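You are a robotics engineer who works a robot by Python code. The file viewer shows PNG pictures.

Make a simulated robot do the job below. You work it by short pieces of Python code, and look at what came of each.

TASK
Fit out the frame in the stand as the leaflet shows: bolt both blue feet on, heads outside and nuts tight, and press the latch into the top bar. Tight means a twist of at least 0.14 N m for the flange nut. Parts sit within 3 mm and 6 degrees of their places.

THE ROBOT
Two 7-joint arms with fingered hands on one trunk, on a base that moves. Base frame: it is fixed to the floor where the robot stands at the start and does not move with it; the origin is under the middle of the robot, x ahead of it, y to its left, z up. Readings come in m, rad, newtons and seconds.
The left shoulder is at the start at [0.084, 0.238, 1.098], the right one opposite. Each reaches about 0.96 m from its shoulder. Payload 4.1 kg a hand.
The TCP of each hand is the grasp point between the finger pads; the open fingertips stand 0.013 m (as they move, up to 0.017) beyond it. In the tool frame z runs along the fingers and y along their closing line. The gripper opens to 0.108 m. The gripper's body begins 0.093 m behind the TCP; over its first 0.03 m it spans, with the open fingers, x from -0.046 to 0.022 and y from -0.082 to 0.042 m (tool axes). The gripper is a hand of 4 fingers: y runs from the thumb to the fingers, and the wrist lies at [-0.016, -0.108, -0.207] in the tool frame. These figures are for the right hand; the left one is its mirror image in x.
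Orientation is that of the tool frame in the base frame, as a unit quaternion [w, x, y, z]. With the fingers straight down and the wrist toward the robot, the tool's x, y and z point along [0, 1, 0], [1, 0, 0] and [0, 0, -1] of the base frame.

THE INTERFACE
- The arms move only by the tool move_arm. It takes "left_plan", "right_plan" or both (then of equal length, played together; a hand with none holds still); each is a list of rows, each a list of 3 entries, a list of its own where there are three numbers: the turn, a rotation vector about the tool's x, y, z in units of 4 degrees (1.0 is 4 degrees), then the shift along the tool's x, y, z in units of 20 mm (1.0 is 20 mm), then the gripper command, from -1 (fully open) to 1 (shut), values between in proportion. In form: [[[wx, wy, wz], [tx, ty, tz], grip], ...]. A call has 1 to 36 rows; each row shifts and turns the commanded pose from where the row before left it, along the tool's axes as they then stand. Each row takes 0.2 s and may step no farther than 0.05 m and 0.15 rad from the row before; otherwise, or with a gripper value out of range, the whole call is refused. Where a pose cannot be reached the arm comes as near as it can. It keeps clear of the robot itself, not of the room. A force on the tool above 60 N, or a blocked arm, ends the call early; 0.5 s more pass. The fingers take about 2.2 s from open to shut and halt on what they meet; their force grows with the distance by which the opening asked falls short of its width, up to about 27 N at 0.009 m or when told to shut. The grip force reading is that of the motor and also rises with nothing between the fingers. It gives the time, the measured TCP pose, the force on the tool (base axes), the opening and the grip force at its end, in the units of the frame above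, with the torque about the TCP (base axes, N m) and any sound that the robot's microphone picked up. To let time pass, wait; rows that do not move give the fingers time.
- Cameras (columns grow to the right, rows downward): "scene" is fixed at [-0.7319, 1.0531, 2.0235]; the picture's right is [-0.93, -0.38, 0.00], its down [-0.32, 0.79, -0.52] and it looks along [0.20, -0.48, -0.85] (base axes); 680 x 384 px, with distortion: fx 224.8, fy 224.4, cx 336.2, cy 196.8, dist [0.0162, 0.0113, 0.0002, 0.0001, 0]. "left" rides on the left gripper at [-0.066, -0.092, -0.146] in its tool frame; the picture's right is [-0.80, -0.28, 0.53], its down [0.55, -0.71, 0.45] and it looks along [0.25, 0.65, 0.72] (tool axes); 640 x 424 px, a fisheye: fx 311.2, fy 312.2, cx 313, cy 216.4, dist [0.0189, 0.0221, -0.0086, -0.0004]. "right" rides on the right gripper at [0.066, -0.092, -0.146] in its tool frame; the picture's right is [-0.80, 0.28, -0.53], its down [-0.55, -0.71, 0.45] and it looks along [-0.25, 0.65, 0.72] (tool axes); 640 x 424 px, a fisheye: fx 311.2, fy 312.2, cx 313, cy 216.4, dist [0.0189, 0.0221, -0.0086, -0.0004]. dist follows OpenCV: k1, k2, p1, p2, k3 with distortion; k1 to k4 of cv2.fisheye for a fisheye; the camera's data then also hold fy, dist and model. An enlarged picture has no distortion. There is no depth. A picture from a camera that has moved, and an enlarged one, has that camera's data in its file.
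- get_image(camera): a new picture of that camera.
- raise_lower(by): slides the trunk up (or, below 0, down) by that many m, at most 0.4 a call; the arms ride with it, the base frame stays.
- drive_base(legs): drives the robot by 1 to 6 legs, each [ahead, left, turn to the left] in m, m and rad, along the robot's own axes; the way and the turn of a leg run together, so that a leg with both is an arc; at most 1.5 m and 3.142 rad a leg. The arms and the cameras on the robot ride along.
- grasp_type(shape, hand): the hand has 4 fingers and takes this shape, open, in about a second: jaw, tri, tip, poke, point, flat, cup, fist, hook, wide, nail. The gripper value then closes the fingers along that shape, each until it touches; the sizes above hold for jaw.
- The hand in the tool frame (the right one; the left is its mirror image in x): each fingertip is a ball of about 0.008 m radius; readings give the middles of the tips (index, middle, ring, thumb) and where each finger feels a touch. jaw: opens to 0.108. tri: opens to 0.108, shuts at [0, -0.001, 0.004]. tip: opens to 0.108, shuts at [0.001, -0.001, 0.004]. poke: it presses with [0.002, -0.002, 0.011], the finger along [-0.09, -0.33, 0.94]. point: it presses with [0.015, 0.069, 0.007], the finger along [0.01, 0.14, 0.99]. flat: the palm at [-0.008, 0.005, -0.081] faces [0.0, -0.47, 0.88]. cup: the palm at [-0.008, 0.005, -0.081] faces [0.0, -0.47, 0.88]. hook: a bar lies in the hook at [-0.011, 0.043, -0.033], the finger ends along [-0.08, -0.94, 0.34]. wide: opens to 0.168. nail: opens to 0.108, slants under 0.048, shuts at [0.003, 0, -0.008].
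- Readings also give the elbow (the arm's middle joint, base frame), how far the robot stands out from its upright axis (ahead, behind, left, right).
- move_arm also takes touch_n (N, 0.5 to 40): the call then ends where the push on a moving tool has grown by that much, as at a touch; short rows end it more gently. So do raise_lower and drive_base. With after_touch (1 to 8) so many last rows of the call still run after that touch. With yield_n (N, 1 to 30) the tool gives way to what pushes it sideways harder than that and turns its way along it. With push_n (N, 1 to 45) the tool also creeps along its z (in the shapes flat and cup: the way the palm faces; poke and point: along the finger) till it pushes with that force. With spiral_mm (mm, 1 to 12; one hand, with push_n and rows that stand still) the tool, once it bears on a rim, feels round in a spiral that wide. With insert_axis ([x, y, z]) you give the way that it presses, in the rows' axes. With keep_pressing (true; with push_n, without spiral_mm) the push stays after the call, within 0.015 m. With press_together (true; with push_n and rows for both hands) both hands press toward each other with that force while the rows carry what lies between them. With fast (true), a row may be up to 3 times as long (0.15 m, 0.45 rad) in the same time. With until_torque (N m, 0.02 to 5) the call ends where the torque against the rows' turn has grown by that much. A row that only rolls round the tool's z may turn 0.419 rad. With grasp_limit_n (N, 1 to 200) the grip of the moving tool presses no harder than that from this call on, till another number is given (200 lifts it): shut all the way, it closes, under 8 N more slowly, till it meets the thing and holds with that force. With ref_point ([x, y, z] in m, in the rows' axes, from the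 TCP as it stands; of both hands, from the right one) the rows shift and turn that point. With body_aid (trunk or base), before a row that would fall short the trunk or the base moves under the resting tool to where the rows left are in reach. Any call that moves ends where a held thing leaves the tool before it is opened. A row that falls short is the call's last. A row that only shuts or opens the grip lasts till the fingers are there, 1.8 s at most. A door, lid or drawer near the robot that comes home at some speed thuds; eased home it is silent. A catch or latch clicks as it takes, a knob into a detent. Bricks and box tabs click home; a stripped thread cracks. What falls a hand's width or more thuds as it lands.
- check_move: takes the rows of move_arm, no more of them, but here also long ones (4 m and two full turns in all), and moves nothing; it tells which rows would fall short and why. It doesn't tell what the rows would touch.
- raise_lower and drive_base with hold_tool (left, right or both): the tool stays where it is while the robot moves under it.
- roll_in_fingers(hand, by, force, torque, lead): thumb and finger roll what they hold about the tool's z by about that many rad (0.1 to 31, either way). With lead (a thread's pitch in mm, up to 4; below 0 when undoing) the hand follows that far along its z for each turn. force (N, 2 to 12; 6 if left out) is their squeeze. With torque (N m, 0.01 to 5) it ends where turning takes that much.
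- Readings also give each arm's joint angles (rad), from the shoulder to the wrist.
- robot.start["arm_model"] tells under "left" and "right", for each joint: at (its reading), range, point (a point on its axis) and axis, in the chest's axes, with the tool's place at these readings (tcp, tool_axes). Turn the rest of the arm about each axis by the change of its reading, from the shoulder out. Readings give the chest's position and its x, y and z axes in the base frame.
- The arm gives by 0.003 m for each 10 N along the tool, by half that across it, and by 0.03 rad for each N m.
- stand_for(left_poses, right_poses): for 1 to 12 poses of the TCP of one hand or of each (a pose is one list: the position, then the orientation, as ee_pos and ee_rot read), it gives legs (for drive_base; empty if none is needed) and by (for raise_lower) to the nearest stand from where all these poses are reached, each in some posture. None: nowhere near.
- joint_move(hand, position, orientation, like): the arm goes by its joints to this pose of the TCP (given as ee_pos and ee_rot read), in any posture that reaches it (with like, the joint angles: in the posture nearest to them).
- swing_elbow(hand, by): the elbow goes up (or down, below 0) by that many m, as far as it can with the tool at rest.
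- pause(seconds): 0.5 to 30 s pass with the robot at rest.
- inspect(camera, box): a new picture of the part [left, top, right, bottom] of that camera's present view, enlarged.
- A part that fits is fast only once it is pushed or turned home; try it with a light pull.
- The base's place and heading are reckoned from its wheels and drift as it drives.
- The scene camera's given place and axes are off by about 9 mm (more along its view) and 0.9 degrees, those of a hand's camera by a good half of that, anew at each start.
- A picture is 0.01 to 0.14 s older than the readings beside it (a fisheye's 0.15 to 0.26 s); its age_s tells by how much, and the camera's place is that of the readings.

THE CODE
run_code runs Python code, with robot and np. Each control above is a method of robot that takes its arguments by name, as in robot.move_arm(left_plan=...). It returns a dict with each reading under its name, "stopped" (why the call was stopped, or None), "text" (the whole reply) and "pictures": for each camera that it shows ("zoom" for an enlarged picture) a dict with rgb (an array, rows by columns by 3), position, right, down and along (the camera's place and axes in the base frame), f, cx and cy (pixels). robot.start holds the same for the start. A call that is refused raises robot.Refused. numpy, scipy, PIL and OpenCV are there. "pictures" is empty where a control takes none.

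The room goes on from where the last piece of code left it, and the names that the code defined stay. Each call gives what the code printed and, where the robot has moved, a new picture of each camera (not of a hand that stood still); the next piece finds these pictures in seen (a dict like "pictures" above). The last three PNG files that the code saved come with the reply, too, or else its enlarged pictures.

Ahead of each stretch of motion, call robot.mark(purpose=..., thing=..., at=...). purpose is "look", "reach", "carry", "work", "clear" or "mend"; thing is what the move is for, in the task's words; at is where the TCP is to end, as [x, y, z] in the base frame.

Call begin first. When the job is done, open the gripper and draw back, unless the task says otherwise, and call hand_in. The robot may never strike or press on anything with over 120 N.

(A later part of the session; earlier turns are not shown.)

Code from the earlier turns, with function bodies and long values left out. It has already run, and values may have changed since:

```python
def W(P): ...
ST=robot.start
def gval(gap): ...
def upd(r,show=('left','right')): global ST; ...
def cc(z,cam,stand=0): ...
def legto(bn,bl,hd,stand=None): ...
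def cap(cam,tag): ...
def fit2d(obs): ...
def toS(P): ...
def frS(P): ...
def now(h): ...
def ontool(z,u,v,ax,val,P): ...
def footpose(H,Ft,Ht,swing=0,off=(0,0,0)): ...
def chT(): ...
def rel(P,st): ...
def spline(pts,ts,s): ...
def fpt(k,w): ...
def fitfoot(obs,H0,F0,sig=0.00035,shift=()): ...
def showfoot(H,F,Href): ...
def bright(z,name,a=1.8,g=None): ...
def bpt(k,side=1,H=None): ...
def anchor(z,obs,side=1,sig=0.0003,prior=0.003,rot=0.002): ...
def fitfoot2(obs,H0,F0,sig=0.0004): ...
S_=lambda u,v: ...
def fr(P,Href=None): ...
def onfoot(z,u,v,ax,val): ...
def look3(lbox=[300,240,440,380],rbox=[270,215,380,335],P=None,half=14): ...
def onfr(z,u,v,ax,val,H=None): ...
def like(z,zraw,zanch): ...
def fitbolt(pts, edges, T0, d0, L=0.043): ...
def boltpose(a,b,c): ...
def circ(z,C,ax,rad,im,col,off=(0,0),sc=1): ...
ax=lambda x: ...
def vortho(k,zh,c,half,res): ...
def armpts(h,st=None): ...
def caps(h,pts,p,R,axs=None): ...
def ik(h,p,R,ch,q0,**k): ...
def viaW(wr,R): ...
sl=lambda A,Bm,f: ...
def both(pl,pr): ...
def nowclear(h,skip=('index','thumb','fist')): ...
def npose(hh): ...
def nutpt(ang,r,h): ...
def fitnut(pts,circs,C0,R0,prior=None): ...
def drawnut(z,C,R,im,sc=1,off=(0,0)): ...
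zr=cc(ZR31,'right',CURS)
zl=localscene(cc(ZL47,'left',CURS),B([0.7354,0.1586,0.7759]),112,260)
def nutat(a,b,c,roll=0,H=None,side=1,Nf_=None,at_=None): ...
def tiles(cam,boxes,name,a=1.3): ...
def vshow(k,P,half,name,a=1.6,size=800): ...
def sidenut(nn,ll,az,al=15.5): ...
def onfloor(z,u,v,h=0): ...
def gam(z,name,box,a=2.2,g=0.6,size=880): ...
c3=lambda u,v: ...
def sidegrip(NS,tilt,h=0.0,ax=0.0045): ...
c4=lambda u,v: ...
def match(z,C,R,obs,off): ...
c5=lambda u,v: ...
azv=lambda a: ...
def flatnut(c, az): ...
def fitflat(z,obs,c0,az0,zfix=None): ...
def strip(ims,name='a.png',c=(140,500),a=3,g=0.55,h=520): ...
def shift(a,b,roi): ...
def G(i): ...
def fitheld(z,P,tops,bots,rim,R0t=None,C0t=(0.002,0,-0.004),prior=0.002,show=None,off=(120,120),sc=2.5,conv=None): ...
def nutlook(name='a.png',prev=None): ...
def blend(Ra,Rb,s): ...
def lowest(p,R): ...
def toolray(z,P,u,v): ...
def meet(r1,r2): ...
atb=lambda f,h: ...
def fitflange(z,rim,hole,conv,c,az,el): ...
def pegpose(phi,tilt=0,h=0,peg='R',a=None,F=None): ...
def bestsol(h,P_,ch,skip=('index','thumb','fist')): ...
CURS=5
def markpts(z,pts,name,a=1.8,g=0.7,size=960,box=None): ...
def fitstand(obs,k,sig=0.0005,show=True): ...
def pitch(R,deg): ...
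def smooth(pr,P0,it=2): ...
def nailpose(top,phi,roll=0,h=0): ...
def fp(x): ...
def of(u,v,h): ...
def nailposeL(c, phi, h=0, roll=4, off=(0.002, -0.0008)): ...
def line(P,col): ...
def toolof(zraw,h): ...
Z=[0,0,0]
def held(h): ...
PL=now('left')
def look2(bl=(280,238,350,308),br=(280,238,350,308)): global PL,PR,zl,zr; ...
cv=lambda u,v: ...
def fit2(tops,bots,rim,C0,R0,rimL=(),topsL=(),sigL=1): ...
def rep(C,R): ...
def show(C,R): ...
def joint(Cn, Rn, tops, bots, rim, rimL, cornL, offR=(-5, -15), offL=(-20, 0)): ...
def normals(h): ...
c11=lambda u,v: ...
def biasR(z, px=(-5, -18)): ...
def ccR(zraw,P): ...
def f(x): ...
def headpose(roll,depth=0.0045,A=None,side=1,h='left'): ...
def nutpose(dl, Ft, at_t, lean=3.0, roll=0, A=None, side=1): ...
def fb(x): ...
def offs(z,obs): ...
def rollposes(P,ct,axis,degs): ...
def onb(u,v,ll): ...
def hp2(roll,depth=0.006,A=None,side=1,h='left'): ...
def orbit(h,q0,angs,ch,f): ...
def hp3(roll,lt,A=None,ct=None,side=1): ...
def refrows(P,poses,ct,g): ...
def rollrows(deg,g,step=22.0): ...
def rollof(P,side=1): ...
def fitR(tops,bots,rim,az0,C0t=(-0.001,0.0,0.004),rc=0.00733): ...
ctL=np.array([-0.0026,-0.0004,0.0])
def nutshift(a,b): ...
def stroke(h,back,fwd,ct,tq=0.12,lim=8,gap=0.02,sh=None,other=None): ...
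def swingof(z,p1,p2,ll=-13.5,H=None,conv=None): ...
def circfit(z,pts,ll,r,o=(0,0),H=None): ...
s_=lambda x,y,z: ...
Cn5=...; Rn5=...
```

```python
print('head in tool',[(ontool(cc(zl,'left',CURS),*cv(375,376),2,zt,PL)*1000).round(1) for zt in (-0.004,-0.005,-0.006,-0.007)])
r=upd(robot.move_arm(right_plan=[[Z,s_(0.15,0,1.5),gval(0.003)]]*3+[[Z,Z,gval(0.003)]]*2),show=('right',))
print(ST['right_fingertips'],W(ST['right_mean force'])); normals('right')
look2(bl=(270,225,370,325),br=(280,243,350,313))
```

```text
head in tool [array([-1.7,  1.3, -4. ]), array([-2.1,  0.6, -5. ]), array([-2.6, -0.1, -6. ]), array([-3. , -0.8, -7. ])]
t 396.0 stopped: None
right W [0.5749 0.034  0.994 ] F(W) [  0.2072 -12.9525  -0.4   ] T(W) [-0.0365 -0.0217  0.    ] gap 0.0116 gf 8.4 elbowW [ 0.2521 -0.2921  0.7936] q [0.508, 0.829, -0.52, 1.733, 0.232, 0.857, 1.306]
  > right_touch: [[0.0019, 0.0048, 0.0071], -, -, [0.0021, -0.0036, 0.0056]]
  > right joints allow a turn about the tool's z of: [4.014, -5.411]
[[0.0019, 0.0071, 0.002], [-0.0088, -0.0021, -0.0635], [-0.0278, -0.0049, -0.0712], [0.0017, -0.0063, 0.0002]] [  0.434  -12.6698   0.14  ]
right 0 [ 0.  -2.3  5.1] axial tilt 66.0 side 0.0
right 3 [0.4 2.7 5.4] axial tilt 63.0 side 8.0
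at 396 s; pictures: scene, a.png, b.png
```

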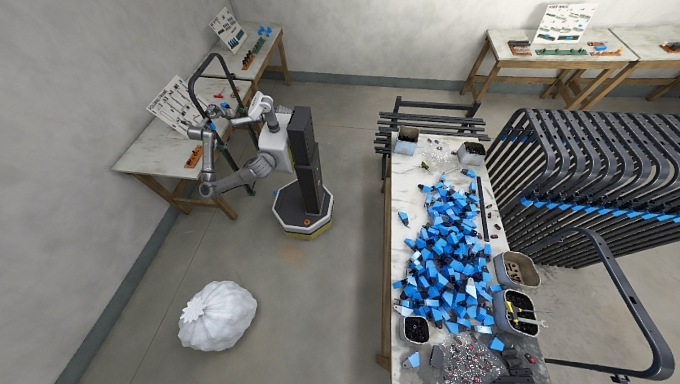

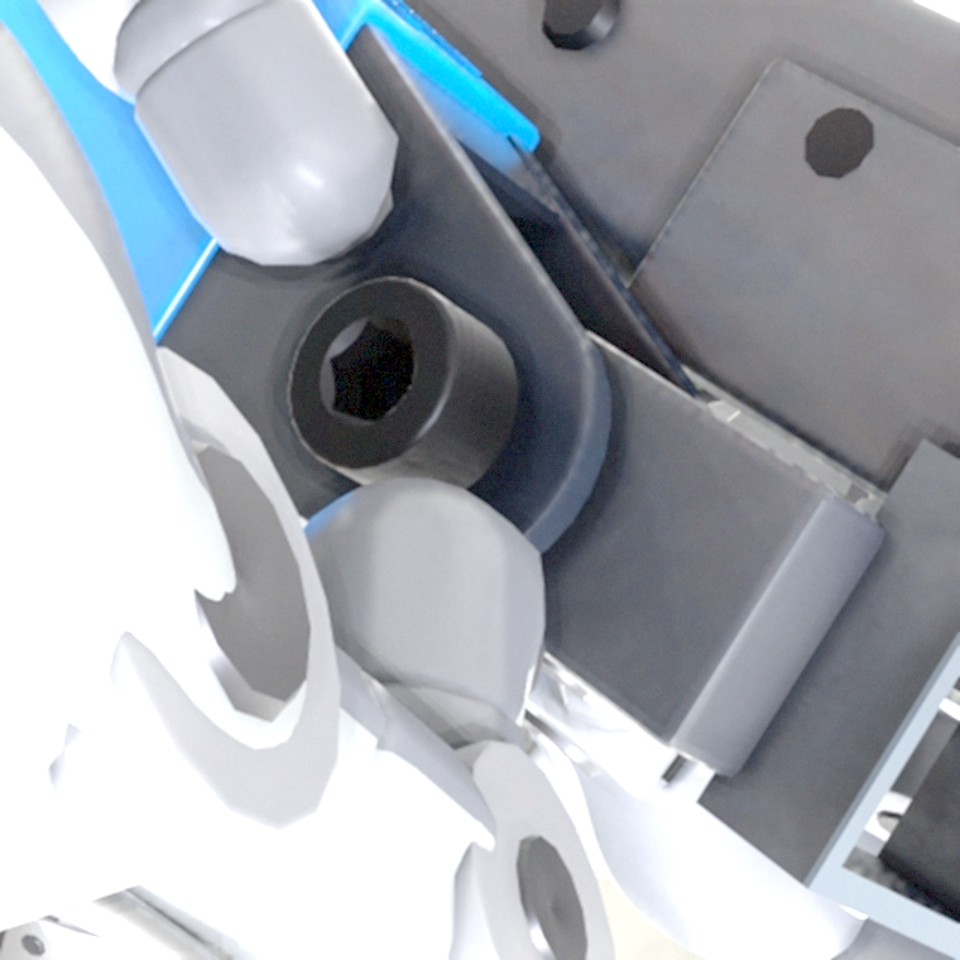

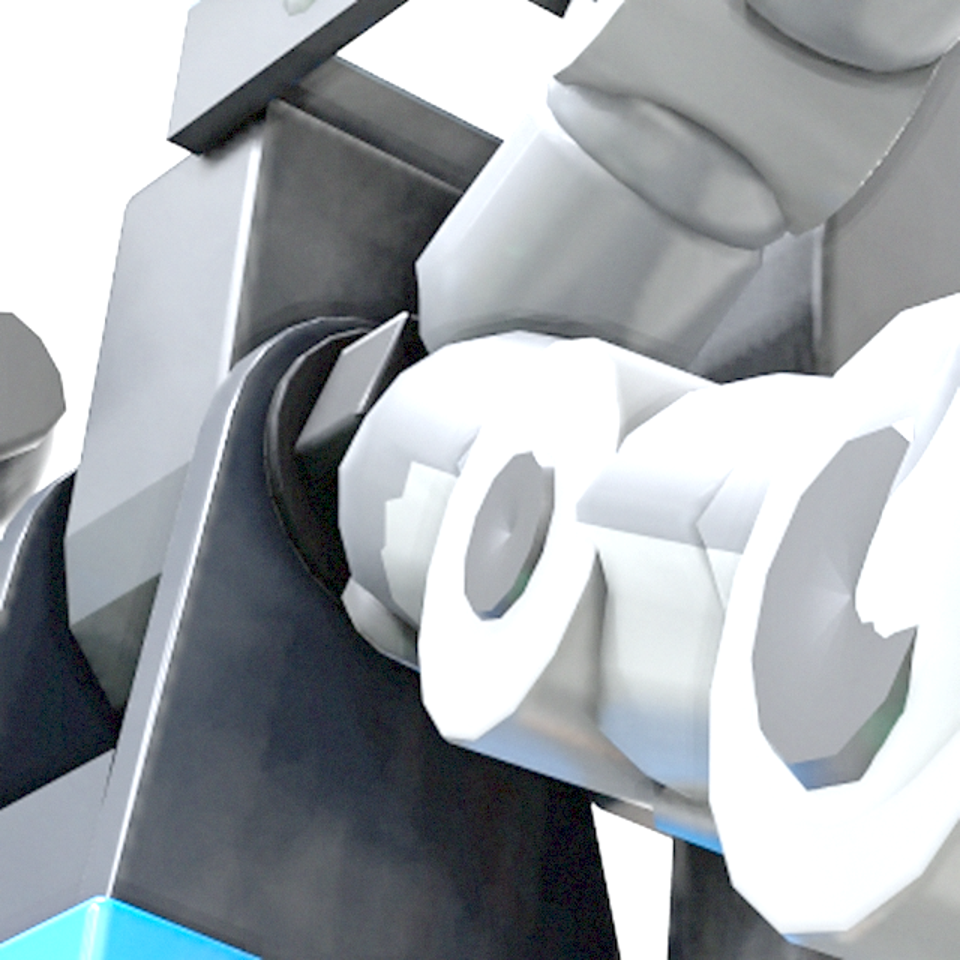

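```python
prevR=zr['rgb']
rows=[[Z,s_(-0.3,0,-2.0),gval(0.017)],[Z,Z,1.0],[Z,Z,1.0],[[0,0,3.75],Z,1.0],[[0,0,3.75],Z,1.0]]
r=upd(robot.move_arm(left_plan=rows,ref_point=ctL.tolist(),grasp_limit_n=12))
print(ST['left_fingertips'])
look2(bl=(270,225,370,325),br=(280,243,350,313))
strip([prevR,zr['rgb']],'b.png',c=(140,460),a=5,h=700)
```

```text
t 398.3 stopped: None
left W [0.5738 0.0811 0.9934] F(W) [-0.7106  3.6899  2.1   ] T(W) [-0.0266  0.0171  0.03  ] gap 0.0075 gf 5.0 elbowW [0.3823 0.538  0.8174] q [0.901, 0.442, -0.689, 2.189, 0.616, -1.096, 2.527]
right W [0.5752 0.034  0.9941] F(W) [  1.5372 -13.8075  -0.3   ] T(W) [-0.0388  0.0099  0.04  ] gap 0.012 gf 8.4 elbowW [ 0.2521 -0.2921  0.7936] q [0.51, 0.829, -0.52, 1.731, 0.232, 0.86, 1.307]
  > left_touch: [[-0.0041, 0.0068, -0.0032], -, -, [-0.001, -0.0068, -0.0034]]
  > right_touch: [[0.0005, 0.0045, 0.0073], -, -, [0.0016, -0.0044, 0.0058]]
  > left joints allow a turn about the tool's z of: [6.283, -1.047]
[[-0.0031, 0.0098, -0.0085], [0.0091, -0.0044, -0.0569], [0.0271, -0.0063, -0.0664], [-0.0022, -0.0115, -0.0091]]
at 398 s; pictures: scene, left, a.png, b.png
```

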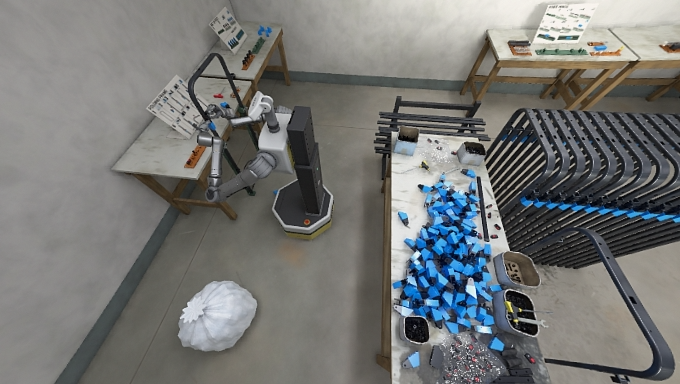

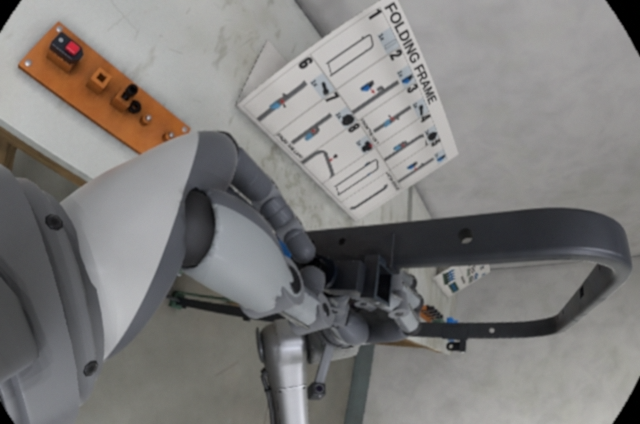

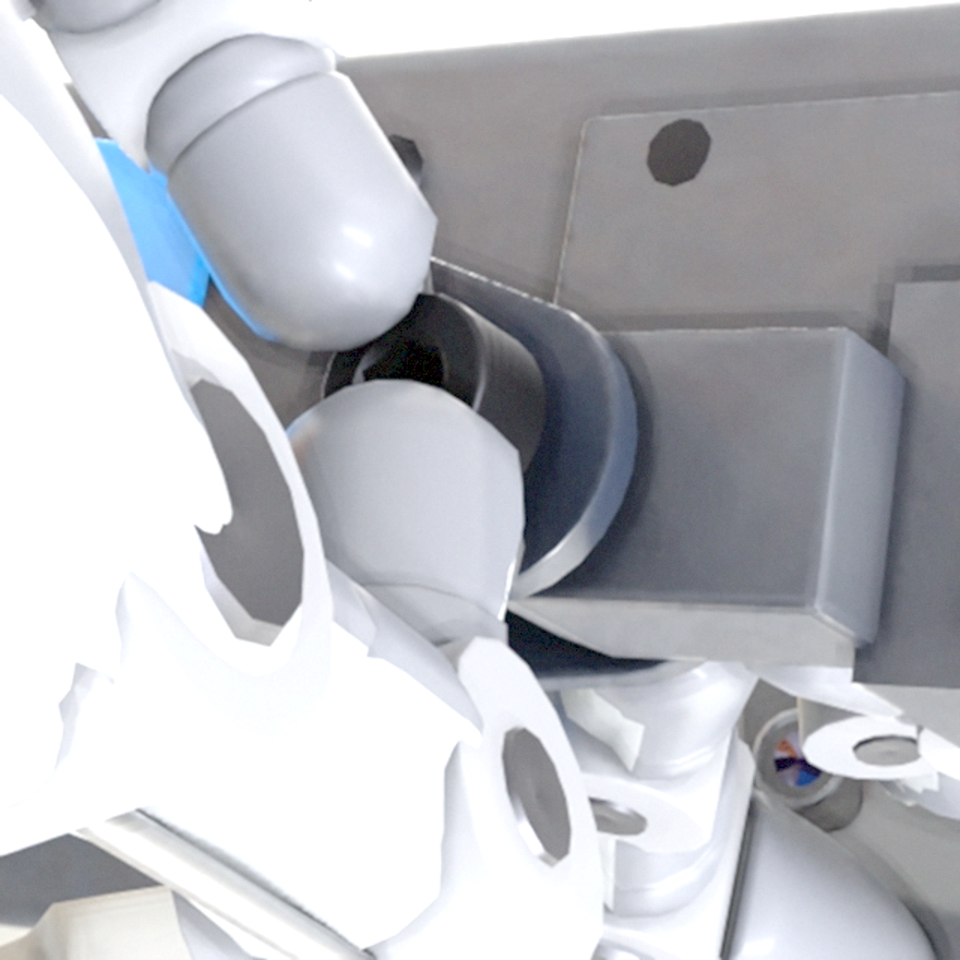

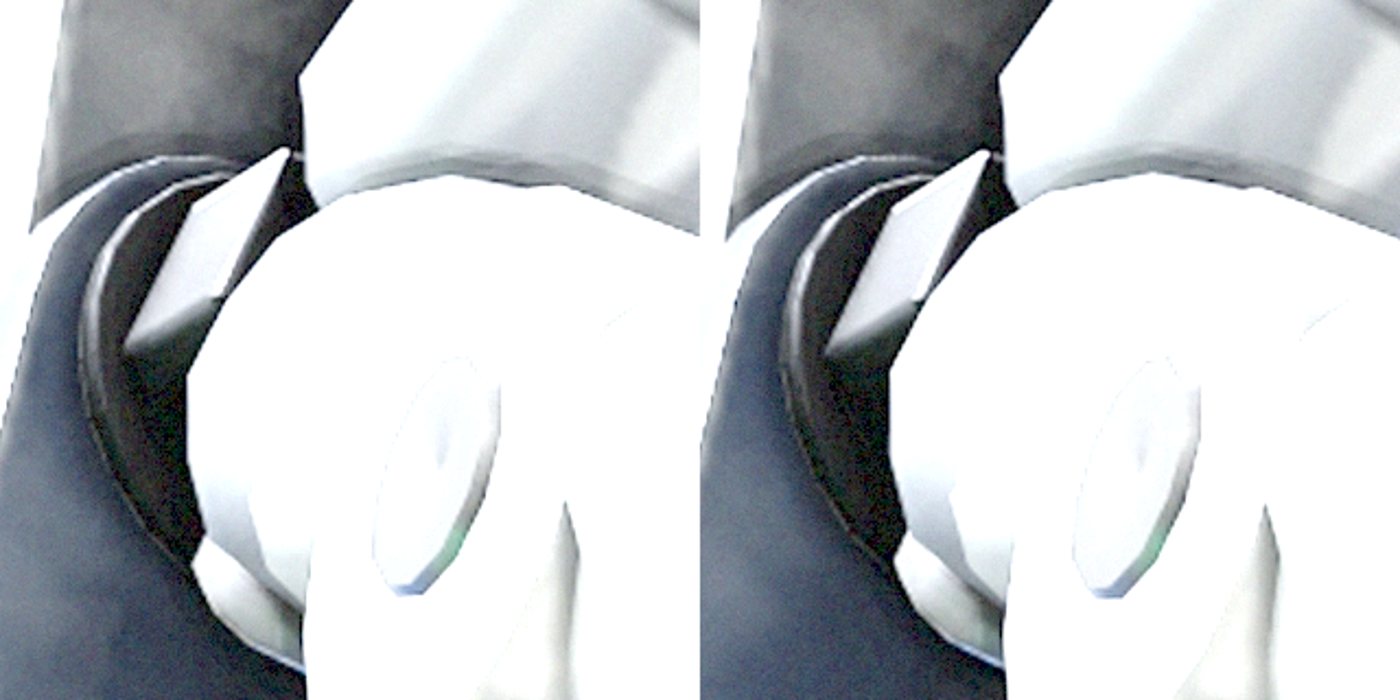

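```python
prevR=zr['rgb']; prevL=zl['rgb']
r=upd(robot.move_arm(left_plan=rollrows(360,1.0,23.5),ref_point=ctL.tolist(),until_torque=0.12))
print(ST['left_fingertips'])
look2(bl=(270,225,370,325),br=(280,243,350,313))
strip([prevR,zr['rgb']],'b.png',c=(140,460),a=5,h=700)
print('head',shift(prevL,zl['rgb'],(300,200,365,270)),'block',shift(prevL,zl['rgb'],(520,200,610,440)),'ear',shift(prevL,zl['rgb'],(385,220,430,340)))
```

```text
t 402.3 stopped: None
left W [0.5739 0.0806 0.9935] F(W) [-0.5852  4.5867  1.9   ] T(W) [-0.0557  0.0245  0.    ] gap 0.0075 gf 5.3 elbowW [0.4035 0.5919 0.9136] q [1.089, 0.656, -0.693, 1.908, -2.166, 0.831, -0.775]
right W [0.5747 0.0339 0.994 ] F(W) [  2.2858 -14.5143  -0.7   ] T(W) [0. 0. 0.] gap 0.0124 gf 8.6 elbowW [ 0.2521 -0.2921  0.7936] q [0.506, 0.829, -0.52, 1.733, 0.232, 0.859, 1.306]
  > left_touch: [[-0.0033, 0.0048, -0.0036], -, -, [0.0005, -0.0053, -0.0023]]
  > right_touch: [[0.0008, 0.0052, 0.0078], -, -, [0.0021, -0.0042, 0.0062]]
  > left joints allow a turn about the tool's z of: [3.316, -6.283]
[[-0.0025, 0.0092, -0.0091], [0.0091, -0.0044, -0.0569], [0.0271, -0.0063, -0.0664], [-0.0022, -0.0115, -0.0091]]
head [-0.28  4.2 ] block [-4.74 -8.47] ear [-5.7   1.01]
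at 402 s; pictures: scene, a.png, b.png
```

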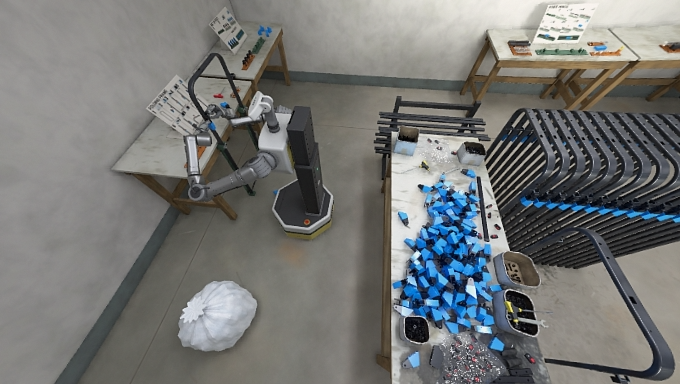

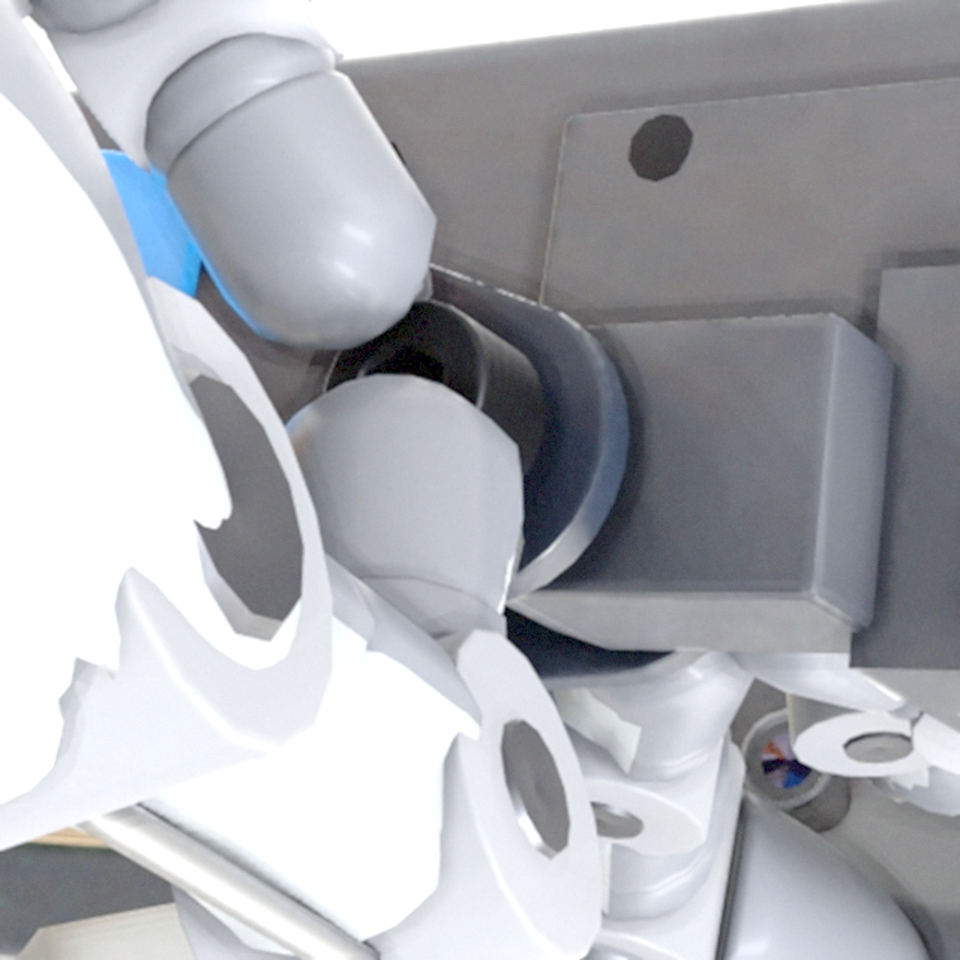

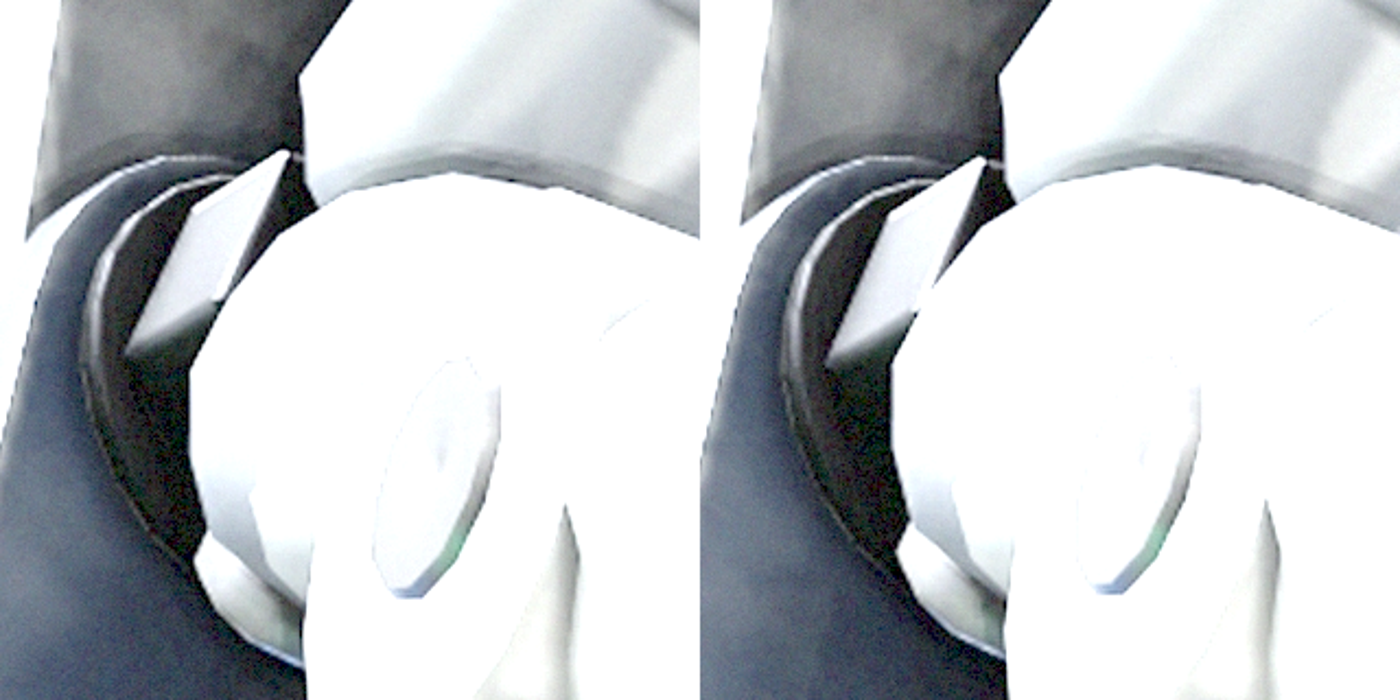

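```python
prevR=zr['rgb']; prevL=zl['rgb']
r=stroke('left',390,390,ctL.tolist(),sh=(0.0003,0,0.0008),lim=12,tq=0.1)
print(ST['left_fingertips'])
look2(bl=(270,225,370,325),br=(280,243,350,313)); print(rollof(PL))
strip([prevR,zr['rgb']],'b.png',c=(140,460),a=5,h=700)
print('head',shift(prevL,zl['rgb'],(300,200,365,270)),'block',shift(prevL,zl['rgb'],(520,200,610,440)),'ear',shift(prevL,zl['rgb'],(385,220,430,340)))
```

```text
t 409.1 stopped: None
  > left_touch: [[-0.0021, 0.0061, -0.0031], -, -, [-0.0034, -0.0063, -0.0016]]
  > right_touch: [[0.0019, 0.0048, 0.0065], -, -, [0.0023, -0.0042, 0.0073]]
  > left joints allow a turn about the tool's z of: [6.283, -0.524]
t 413.2 stopped: None
left W [0.5734 0.0821 0.9929] F(W) [0.3781 3.1027 0.6   ] T(W) [-0.0363  0.0196  0.06  ] gap 0.0054 gf 11.9 elbowW [0.4059 0.5927 0.9138] q [1.093, 0.654, -0.693, 1.909, -2.171, 0.84, -0.771]
right W [0.5756 0.0338 0.9952] F(W) [  1.2161 -15.0672  -0.5   ] T(W) [-0.0219 -0.0048  0.01  ] gap 0.0124 gf 7.5 elbowW [ 0.2521 -0.2921  0.7936] q [0.506, 0.829, -0.52, 1.733, 0.232, 0.86, 1.306]
  > left_touch: [[-0.001, 0.0053, -0.0017], -, -, [0.0, -0.0057, -0.0018]]
  > right_touch: [[0.0007, 0.0042, 0.0077], -, -, [0.0025, -0.0047, 0.0071]]
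  > left joints allow a turn about the tool's z of: [3.316, -6.283]
[[-0.0038, 0.0091, -0.0087], [0.0088, -0.0031, -0.0628], [0.0267, -0.0056, -0.071], [-0.0017, -0.0107, -0.0092]]
-29.57792443438803
head [ 6.74 -3.02] block [-0.1  -4.42] ear [ 1.22 -9.7 ]
at 413 s; pictures: scene, a.png, b.png
```

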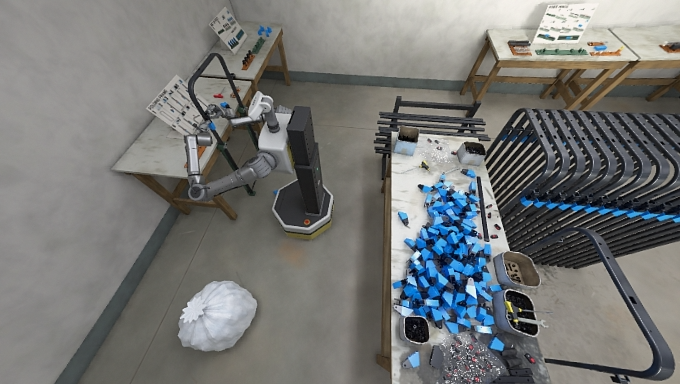

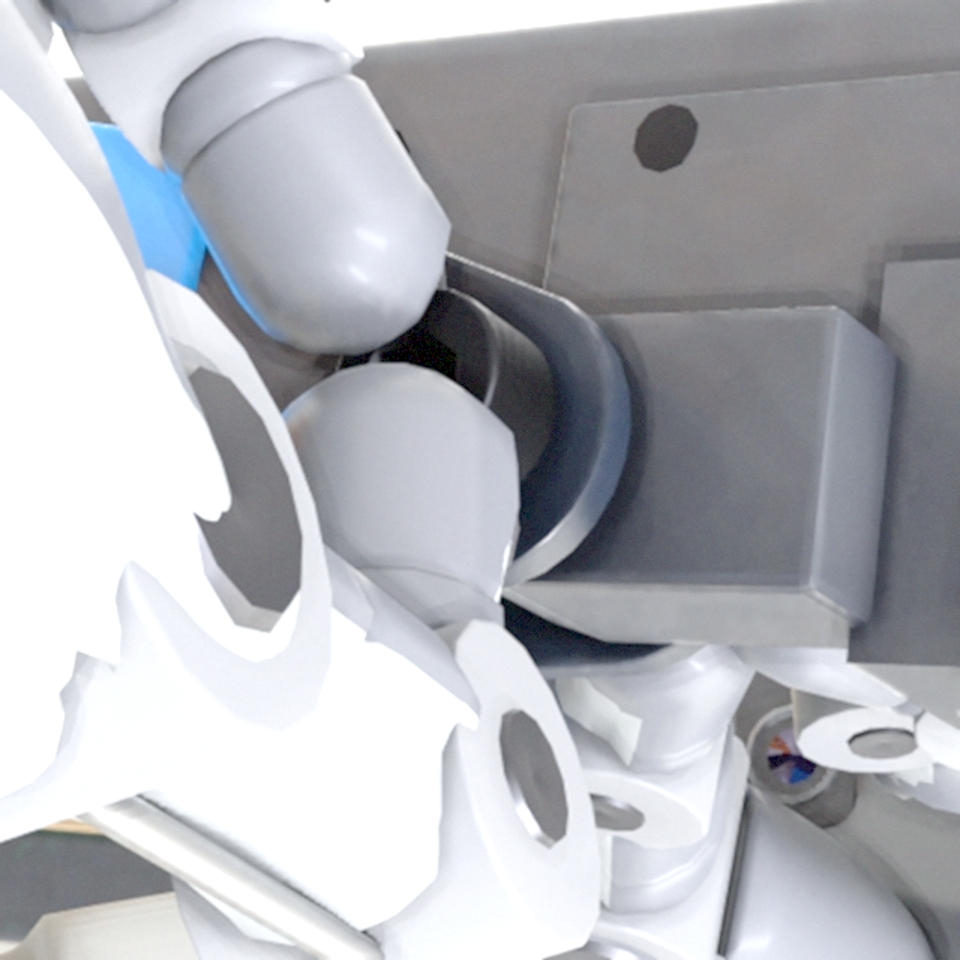

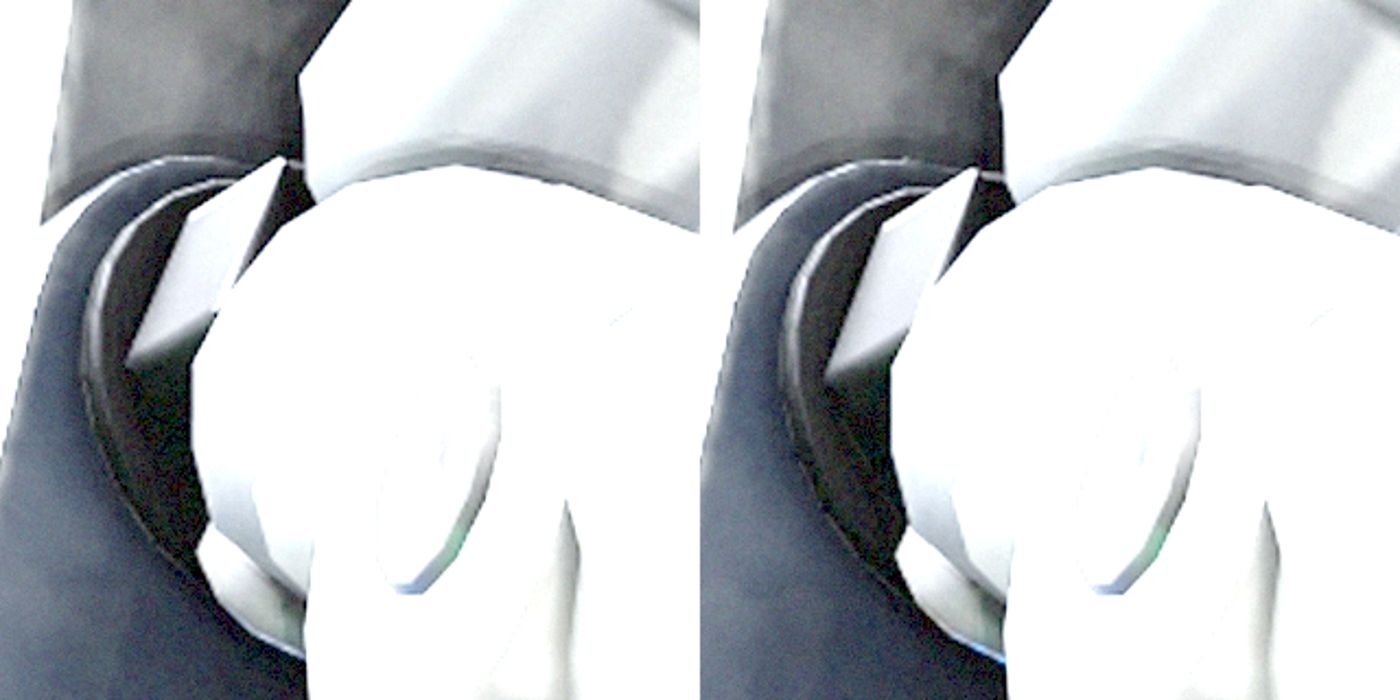

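```python
prevR=zr['rgb']; prevL=zl['rgb']
rows=[[Z,Z,gval(0.02)]]+rollrows(-390,gval(0.02),23.5)+[[Z,s_(0.8,0,1.0),gval(0.02)]]+[[Z,Z,1.0]]*2
r=upd(robot.move_arm(left_plan=rows,ref_point=ctL.tolist(),grasp_limit_n=20),show=('left',))
r=upd(robot.move_arm(left_plan=rollrows(390,1.0,17),ref_point=ctL.tolist(),until_torque=0.1))
print(ST['left_fingertips'])
look2(bl=(270,225,370,325),br=(280,243,350,313)); print(rollof(PL))
strip([prevR,zr['rgb']],'b.png',c=(140,460),a=5,h=700)
```

```text
t 419.9 stopped: None
left W [0.5715 0.0795 0.9929] F(W) [-2.2648  3.2604  0.4   ] T(W) [0.034 0.012 0.02 ] gap 0.0076 gf 5.3 elbowW [0.4055 0.5436 0.8682] q [1.03, 0.485, -0.621, 2.133, 1.058, -1.251, 2.838]
  > left_touch: [[-0.0041, 0.006, -0.004], -, -, [-0.0043, -0.0071, -0.0029]]
  > right_touch: [[0.0014, 0.0049, 0.0068], -, -, [0.0015, -0.0039, 0.0072]]
  > left joints allow a turn about the tool's z of: [6.283, -0.524]
t 425.1 stopped: None
left W [0.5722 0.0803 0.9922] F(W) [-0.6422  2.7436 -1.8   ] T(W) [ 0.0048 -0.0219  0.03  ] gap 0.0077 gf 4.9 elbowW [0.4047 0.5891 0.9053] q [1.082, 0.641, -0.677, 1.904, -2.161, 0.848, -0.794]
right W [0.5755 0.0337 0.9952] F(W) [  0.3383 -16.0818  -0.1   ] T(W) [0.0146 0.0169 0.02  ] gap 0.0124 gf 8.4 elbowW [ 0.2537 -0.2895  0.7931] q [0.508, 0.831, -0.518, 1.735, 0.234, 0.857, 1.307]
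  > left_touch: [[-0.0029, 0.0065, -0.002], -, -, [-0.0054, -0.0068, -0.0011]]
  > right_touch: [[0.0005, 0.0062, 0.0069], -, -, [0.0024, -0.003, 0.0066]]
  > left joints allow a turn about the tool's z of: [3.316, -6.283]
[[-0.0033, 0.0102, -0.0077], [0.0093, -0.004, -0.0556], [0.0266, -0.0069, -0.0637], [-0.0022, -0.0127, -0.0087]]
-29.758985889377595
at 425 s; pictures: scene, a.png, b.png
```

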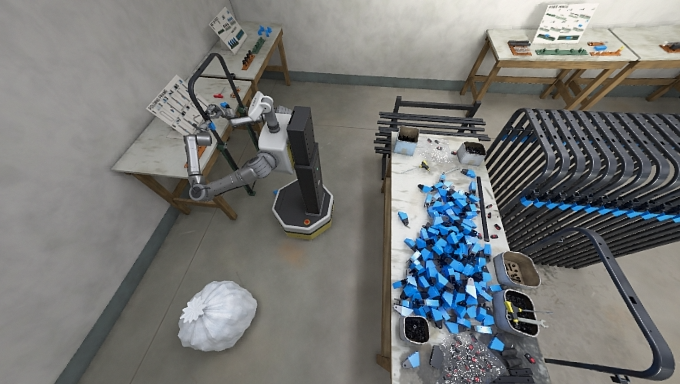

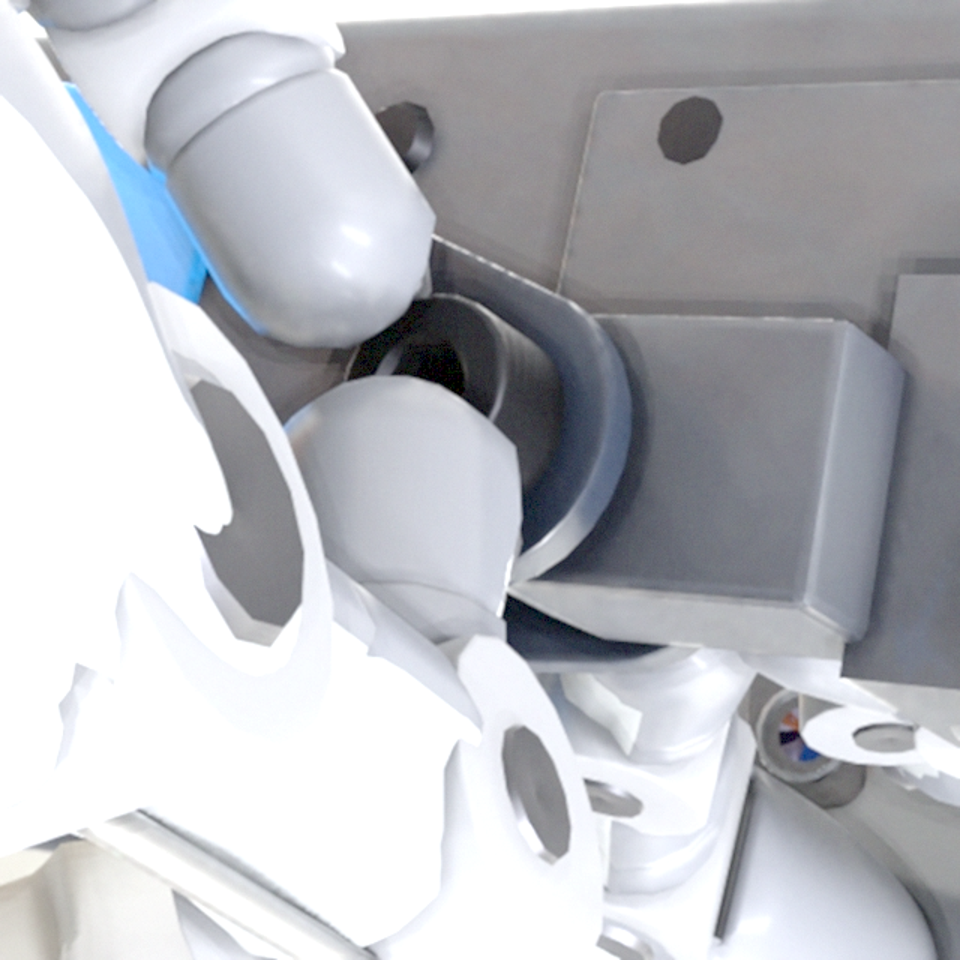

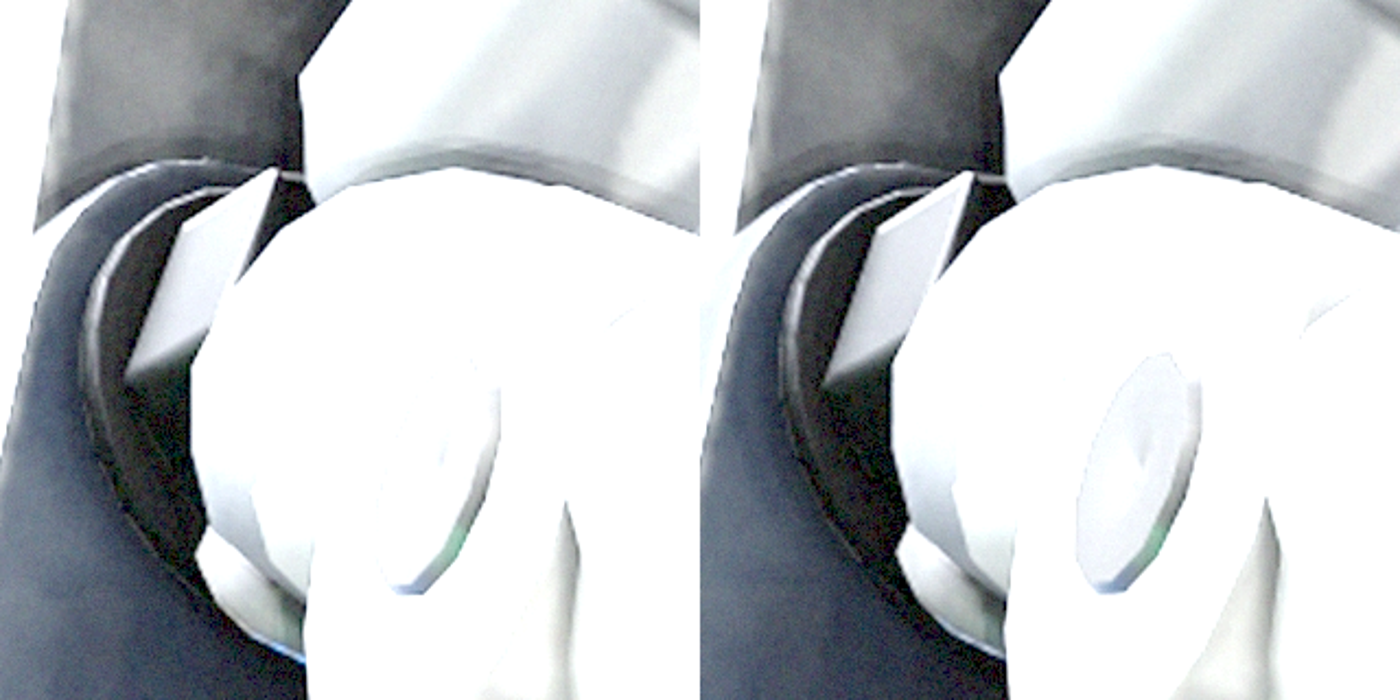

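```python
print('head in tool',[(ontool(cc(zl,'left',CURS),*cv(425,378),2,zt,PL)*1000).round(1) for zt in (-0.002,-0.003,-0.004,-0.005)])
prevR=zr['rgb']; prevL=zl['rgb']
rows=[[Z,Z,gval(0.02)]]+[[Z,s_(-1.5,0,-1.3),gval(0.02)]]+rollrows(-110,gval(0.02),23.5)+[[Z,Z,1.0]]*3
r=upd(robot.move_arm(left_plan=rows,ref_point=ctL.tolist(),grasp_limit_n=200),show=('left',))
print(ST['left_fingertips'],W(ST['left_mean force']))
look2(bl=(270,225,370,325),br=(280,243,350,313)); print(rollof(PL))
```

```text
head in tool [array([-4.2,  0.3, -2. ]), array([-4.6, -0.3, -3. ]), array([-5., -1., -4.]), array([-5.5, -1.7, -5. ])]
t 429.8 stopped: None
left W [0.5718 0.0812 0.9973] F(W) [ 1.4763  4.5772 -0.6   ] T(W) [-0.0072  0.0122  0.02  ] gap 0.0013 gf 20.7 elbowW [0.4356 0.4964 0.9158] q [1.19, 0.408, -0.616, 1.23, -1.03, 1.496, -0.115]
  > left_touch: [[0.0006, 0.0051, 0.0009], -, -, [0.0015, -0.0058, 0.0001]]
  > right_touch: [[0.0021, 0.0059, 0.007], -, -, [0.0014, -0.0039, 0.0067]]
  > left joints allow a turn about the tool's z of: [5.236, -5.236]
[[-0.0044, 0.0085, -0.0067], [0.0101, -0.0043, -0.0608], [0.0265, -0.0059, -0.0694], [-0.0023, -0.0115, -0.0077]] [-0.5088  2.2143  0.36  ]
-139.87493828952506
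at 430 s; pictures: scene, left, a.png, b.png
```

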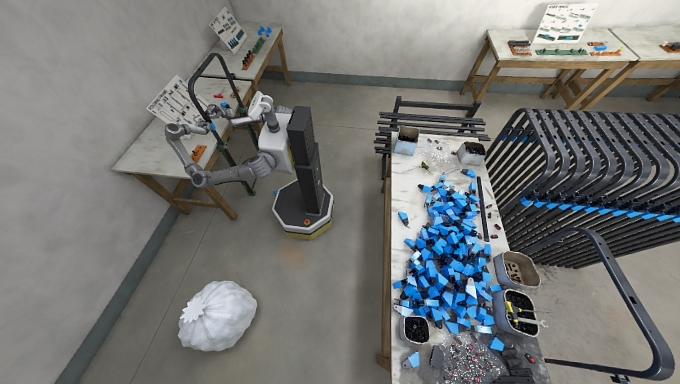

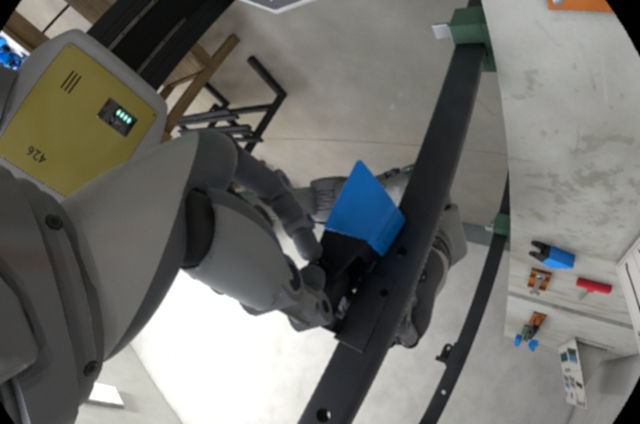

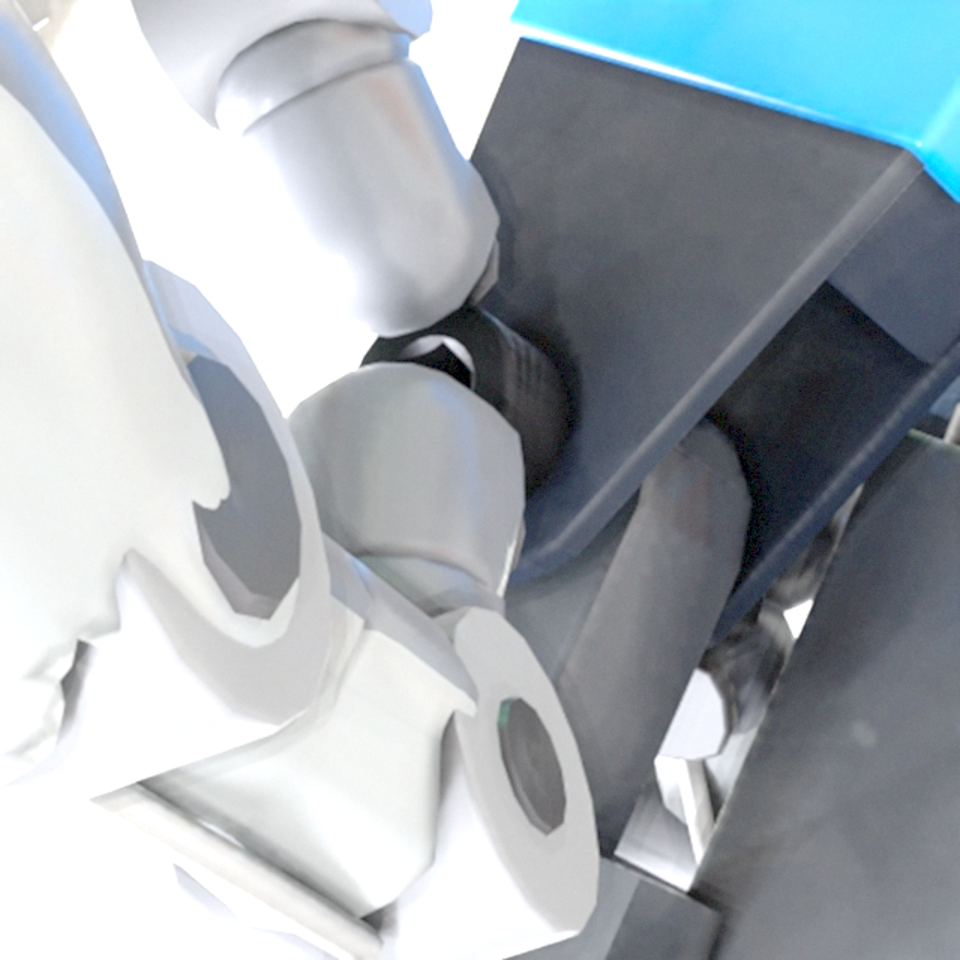

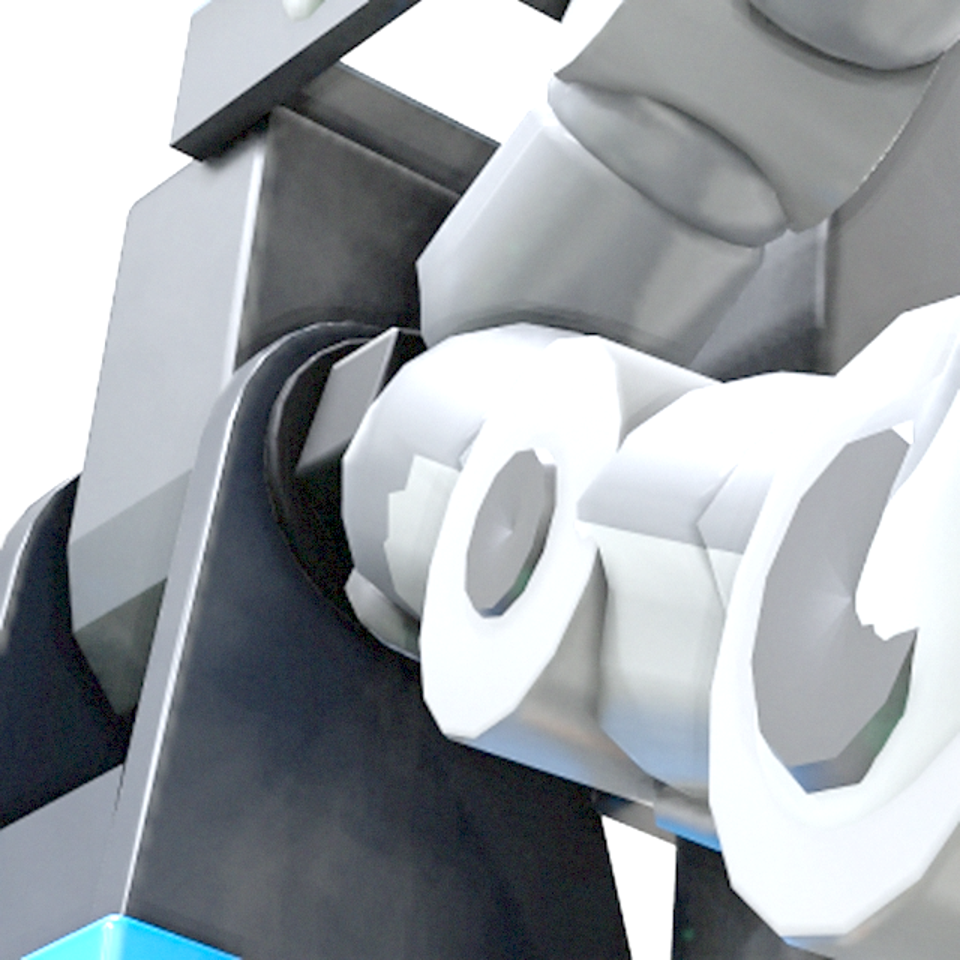

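```python
prevR=zr['rgb']; prevL=zl['rgb']
r=upd(robot.move_arm(left_plan=rollrows(60,1.0,7.5)+[[Z,Z,1.0]],ref_point=[-0.001,-0.0004,0],until_torque=0.18))
print(ST['left_fingertips'])
look2(bl=(270,225,370,325),br=(280,243,350,313)); print(rollof(PL))
strip([prevR,zr['rgb']],'b.png',c=(140,460),a=5,h=700)
```

```text
t 432.3 stopped: None
left W [0.573  0.081  0.9965] F(W) [-0.5054  6.1143  0.3   ] T(W) [0.0416 0.0823 0.01  ] gap 0.0018 gf 26.9 elbowW [0.4257 0.55   0.9283] q [1.178, 0.565, -0.635, 1.623, -1.569, 1.201, -0.536]
right W [0.575  0.0337 0.9952] F(W) [  0.6575 -15.2344   2.2   ] T(W) [ 0.007  -0.0534  0.02  ] gap 0.0124 gf 8.4 elbowW [ 0.2537 -0.2893  0.7958] q [0.508, 0.829, -0.518, 1.735, 0.234, 0.859, 1.306]
  > left_touch: [[-0.0016, 0.0064, 0.0001], -, -, [0.0011, -0.0064, 0.0001]]
  > right_touch: [[0.0009, 0.0061, 0.0082], -, -, [0.0022, -0.0044, 0.0053]]
  > left joints allow a turn about the tool's z of: [4.189, -6.283]
[[-0.0029, 0.0088, -0.0072], [0.01, -0.0025, -0.0633], [0.0277, -0.0051, -0.0708], [-0.0023, -0.0115, -0.0077]]
-80.38502880209558
at 432 s; pictures: scene, left, a.png, b.png
```

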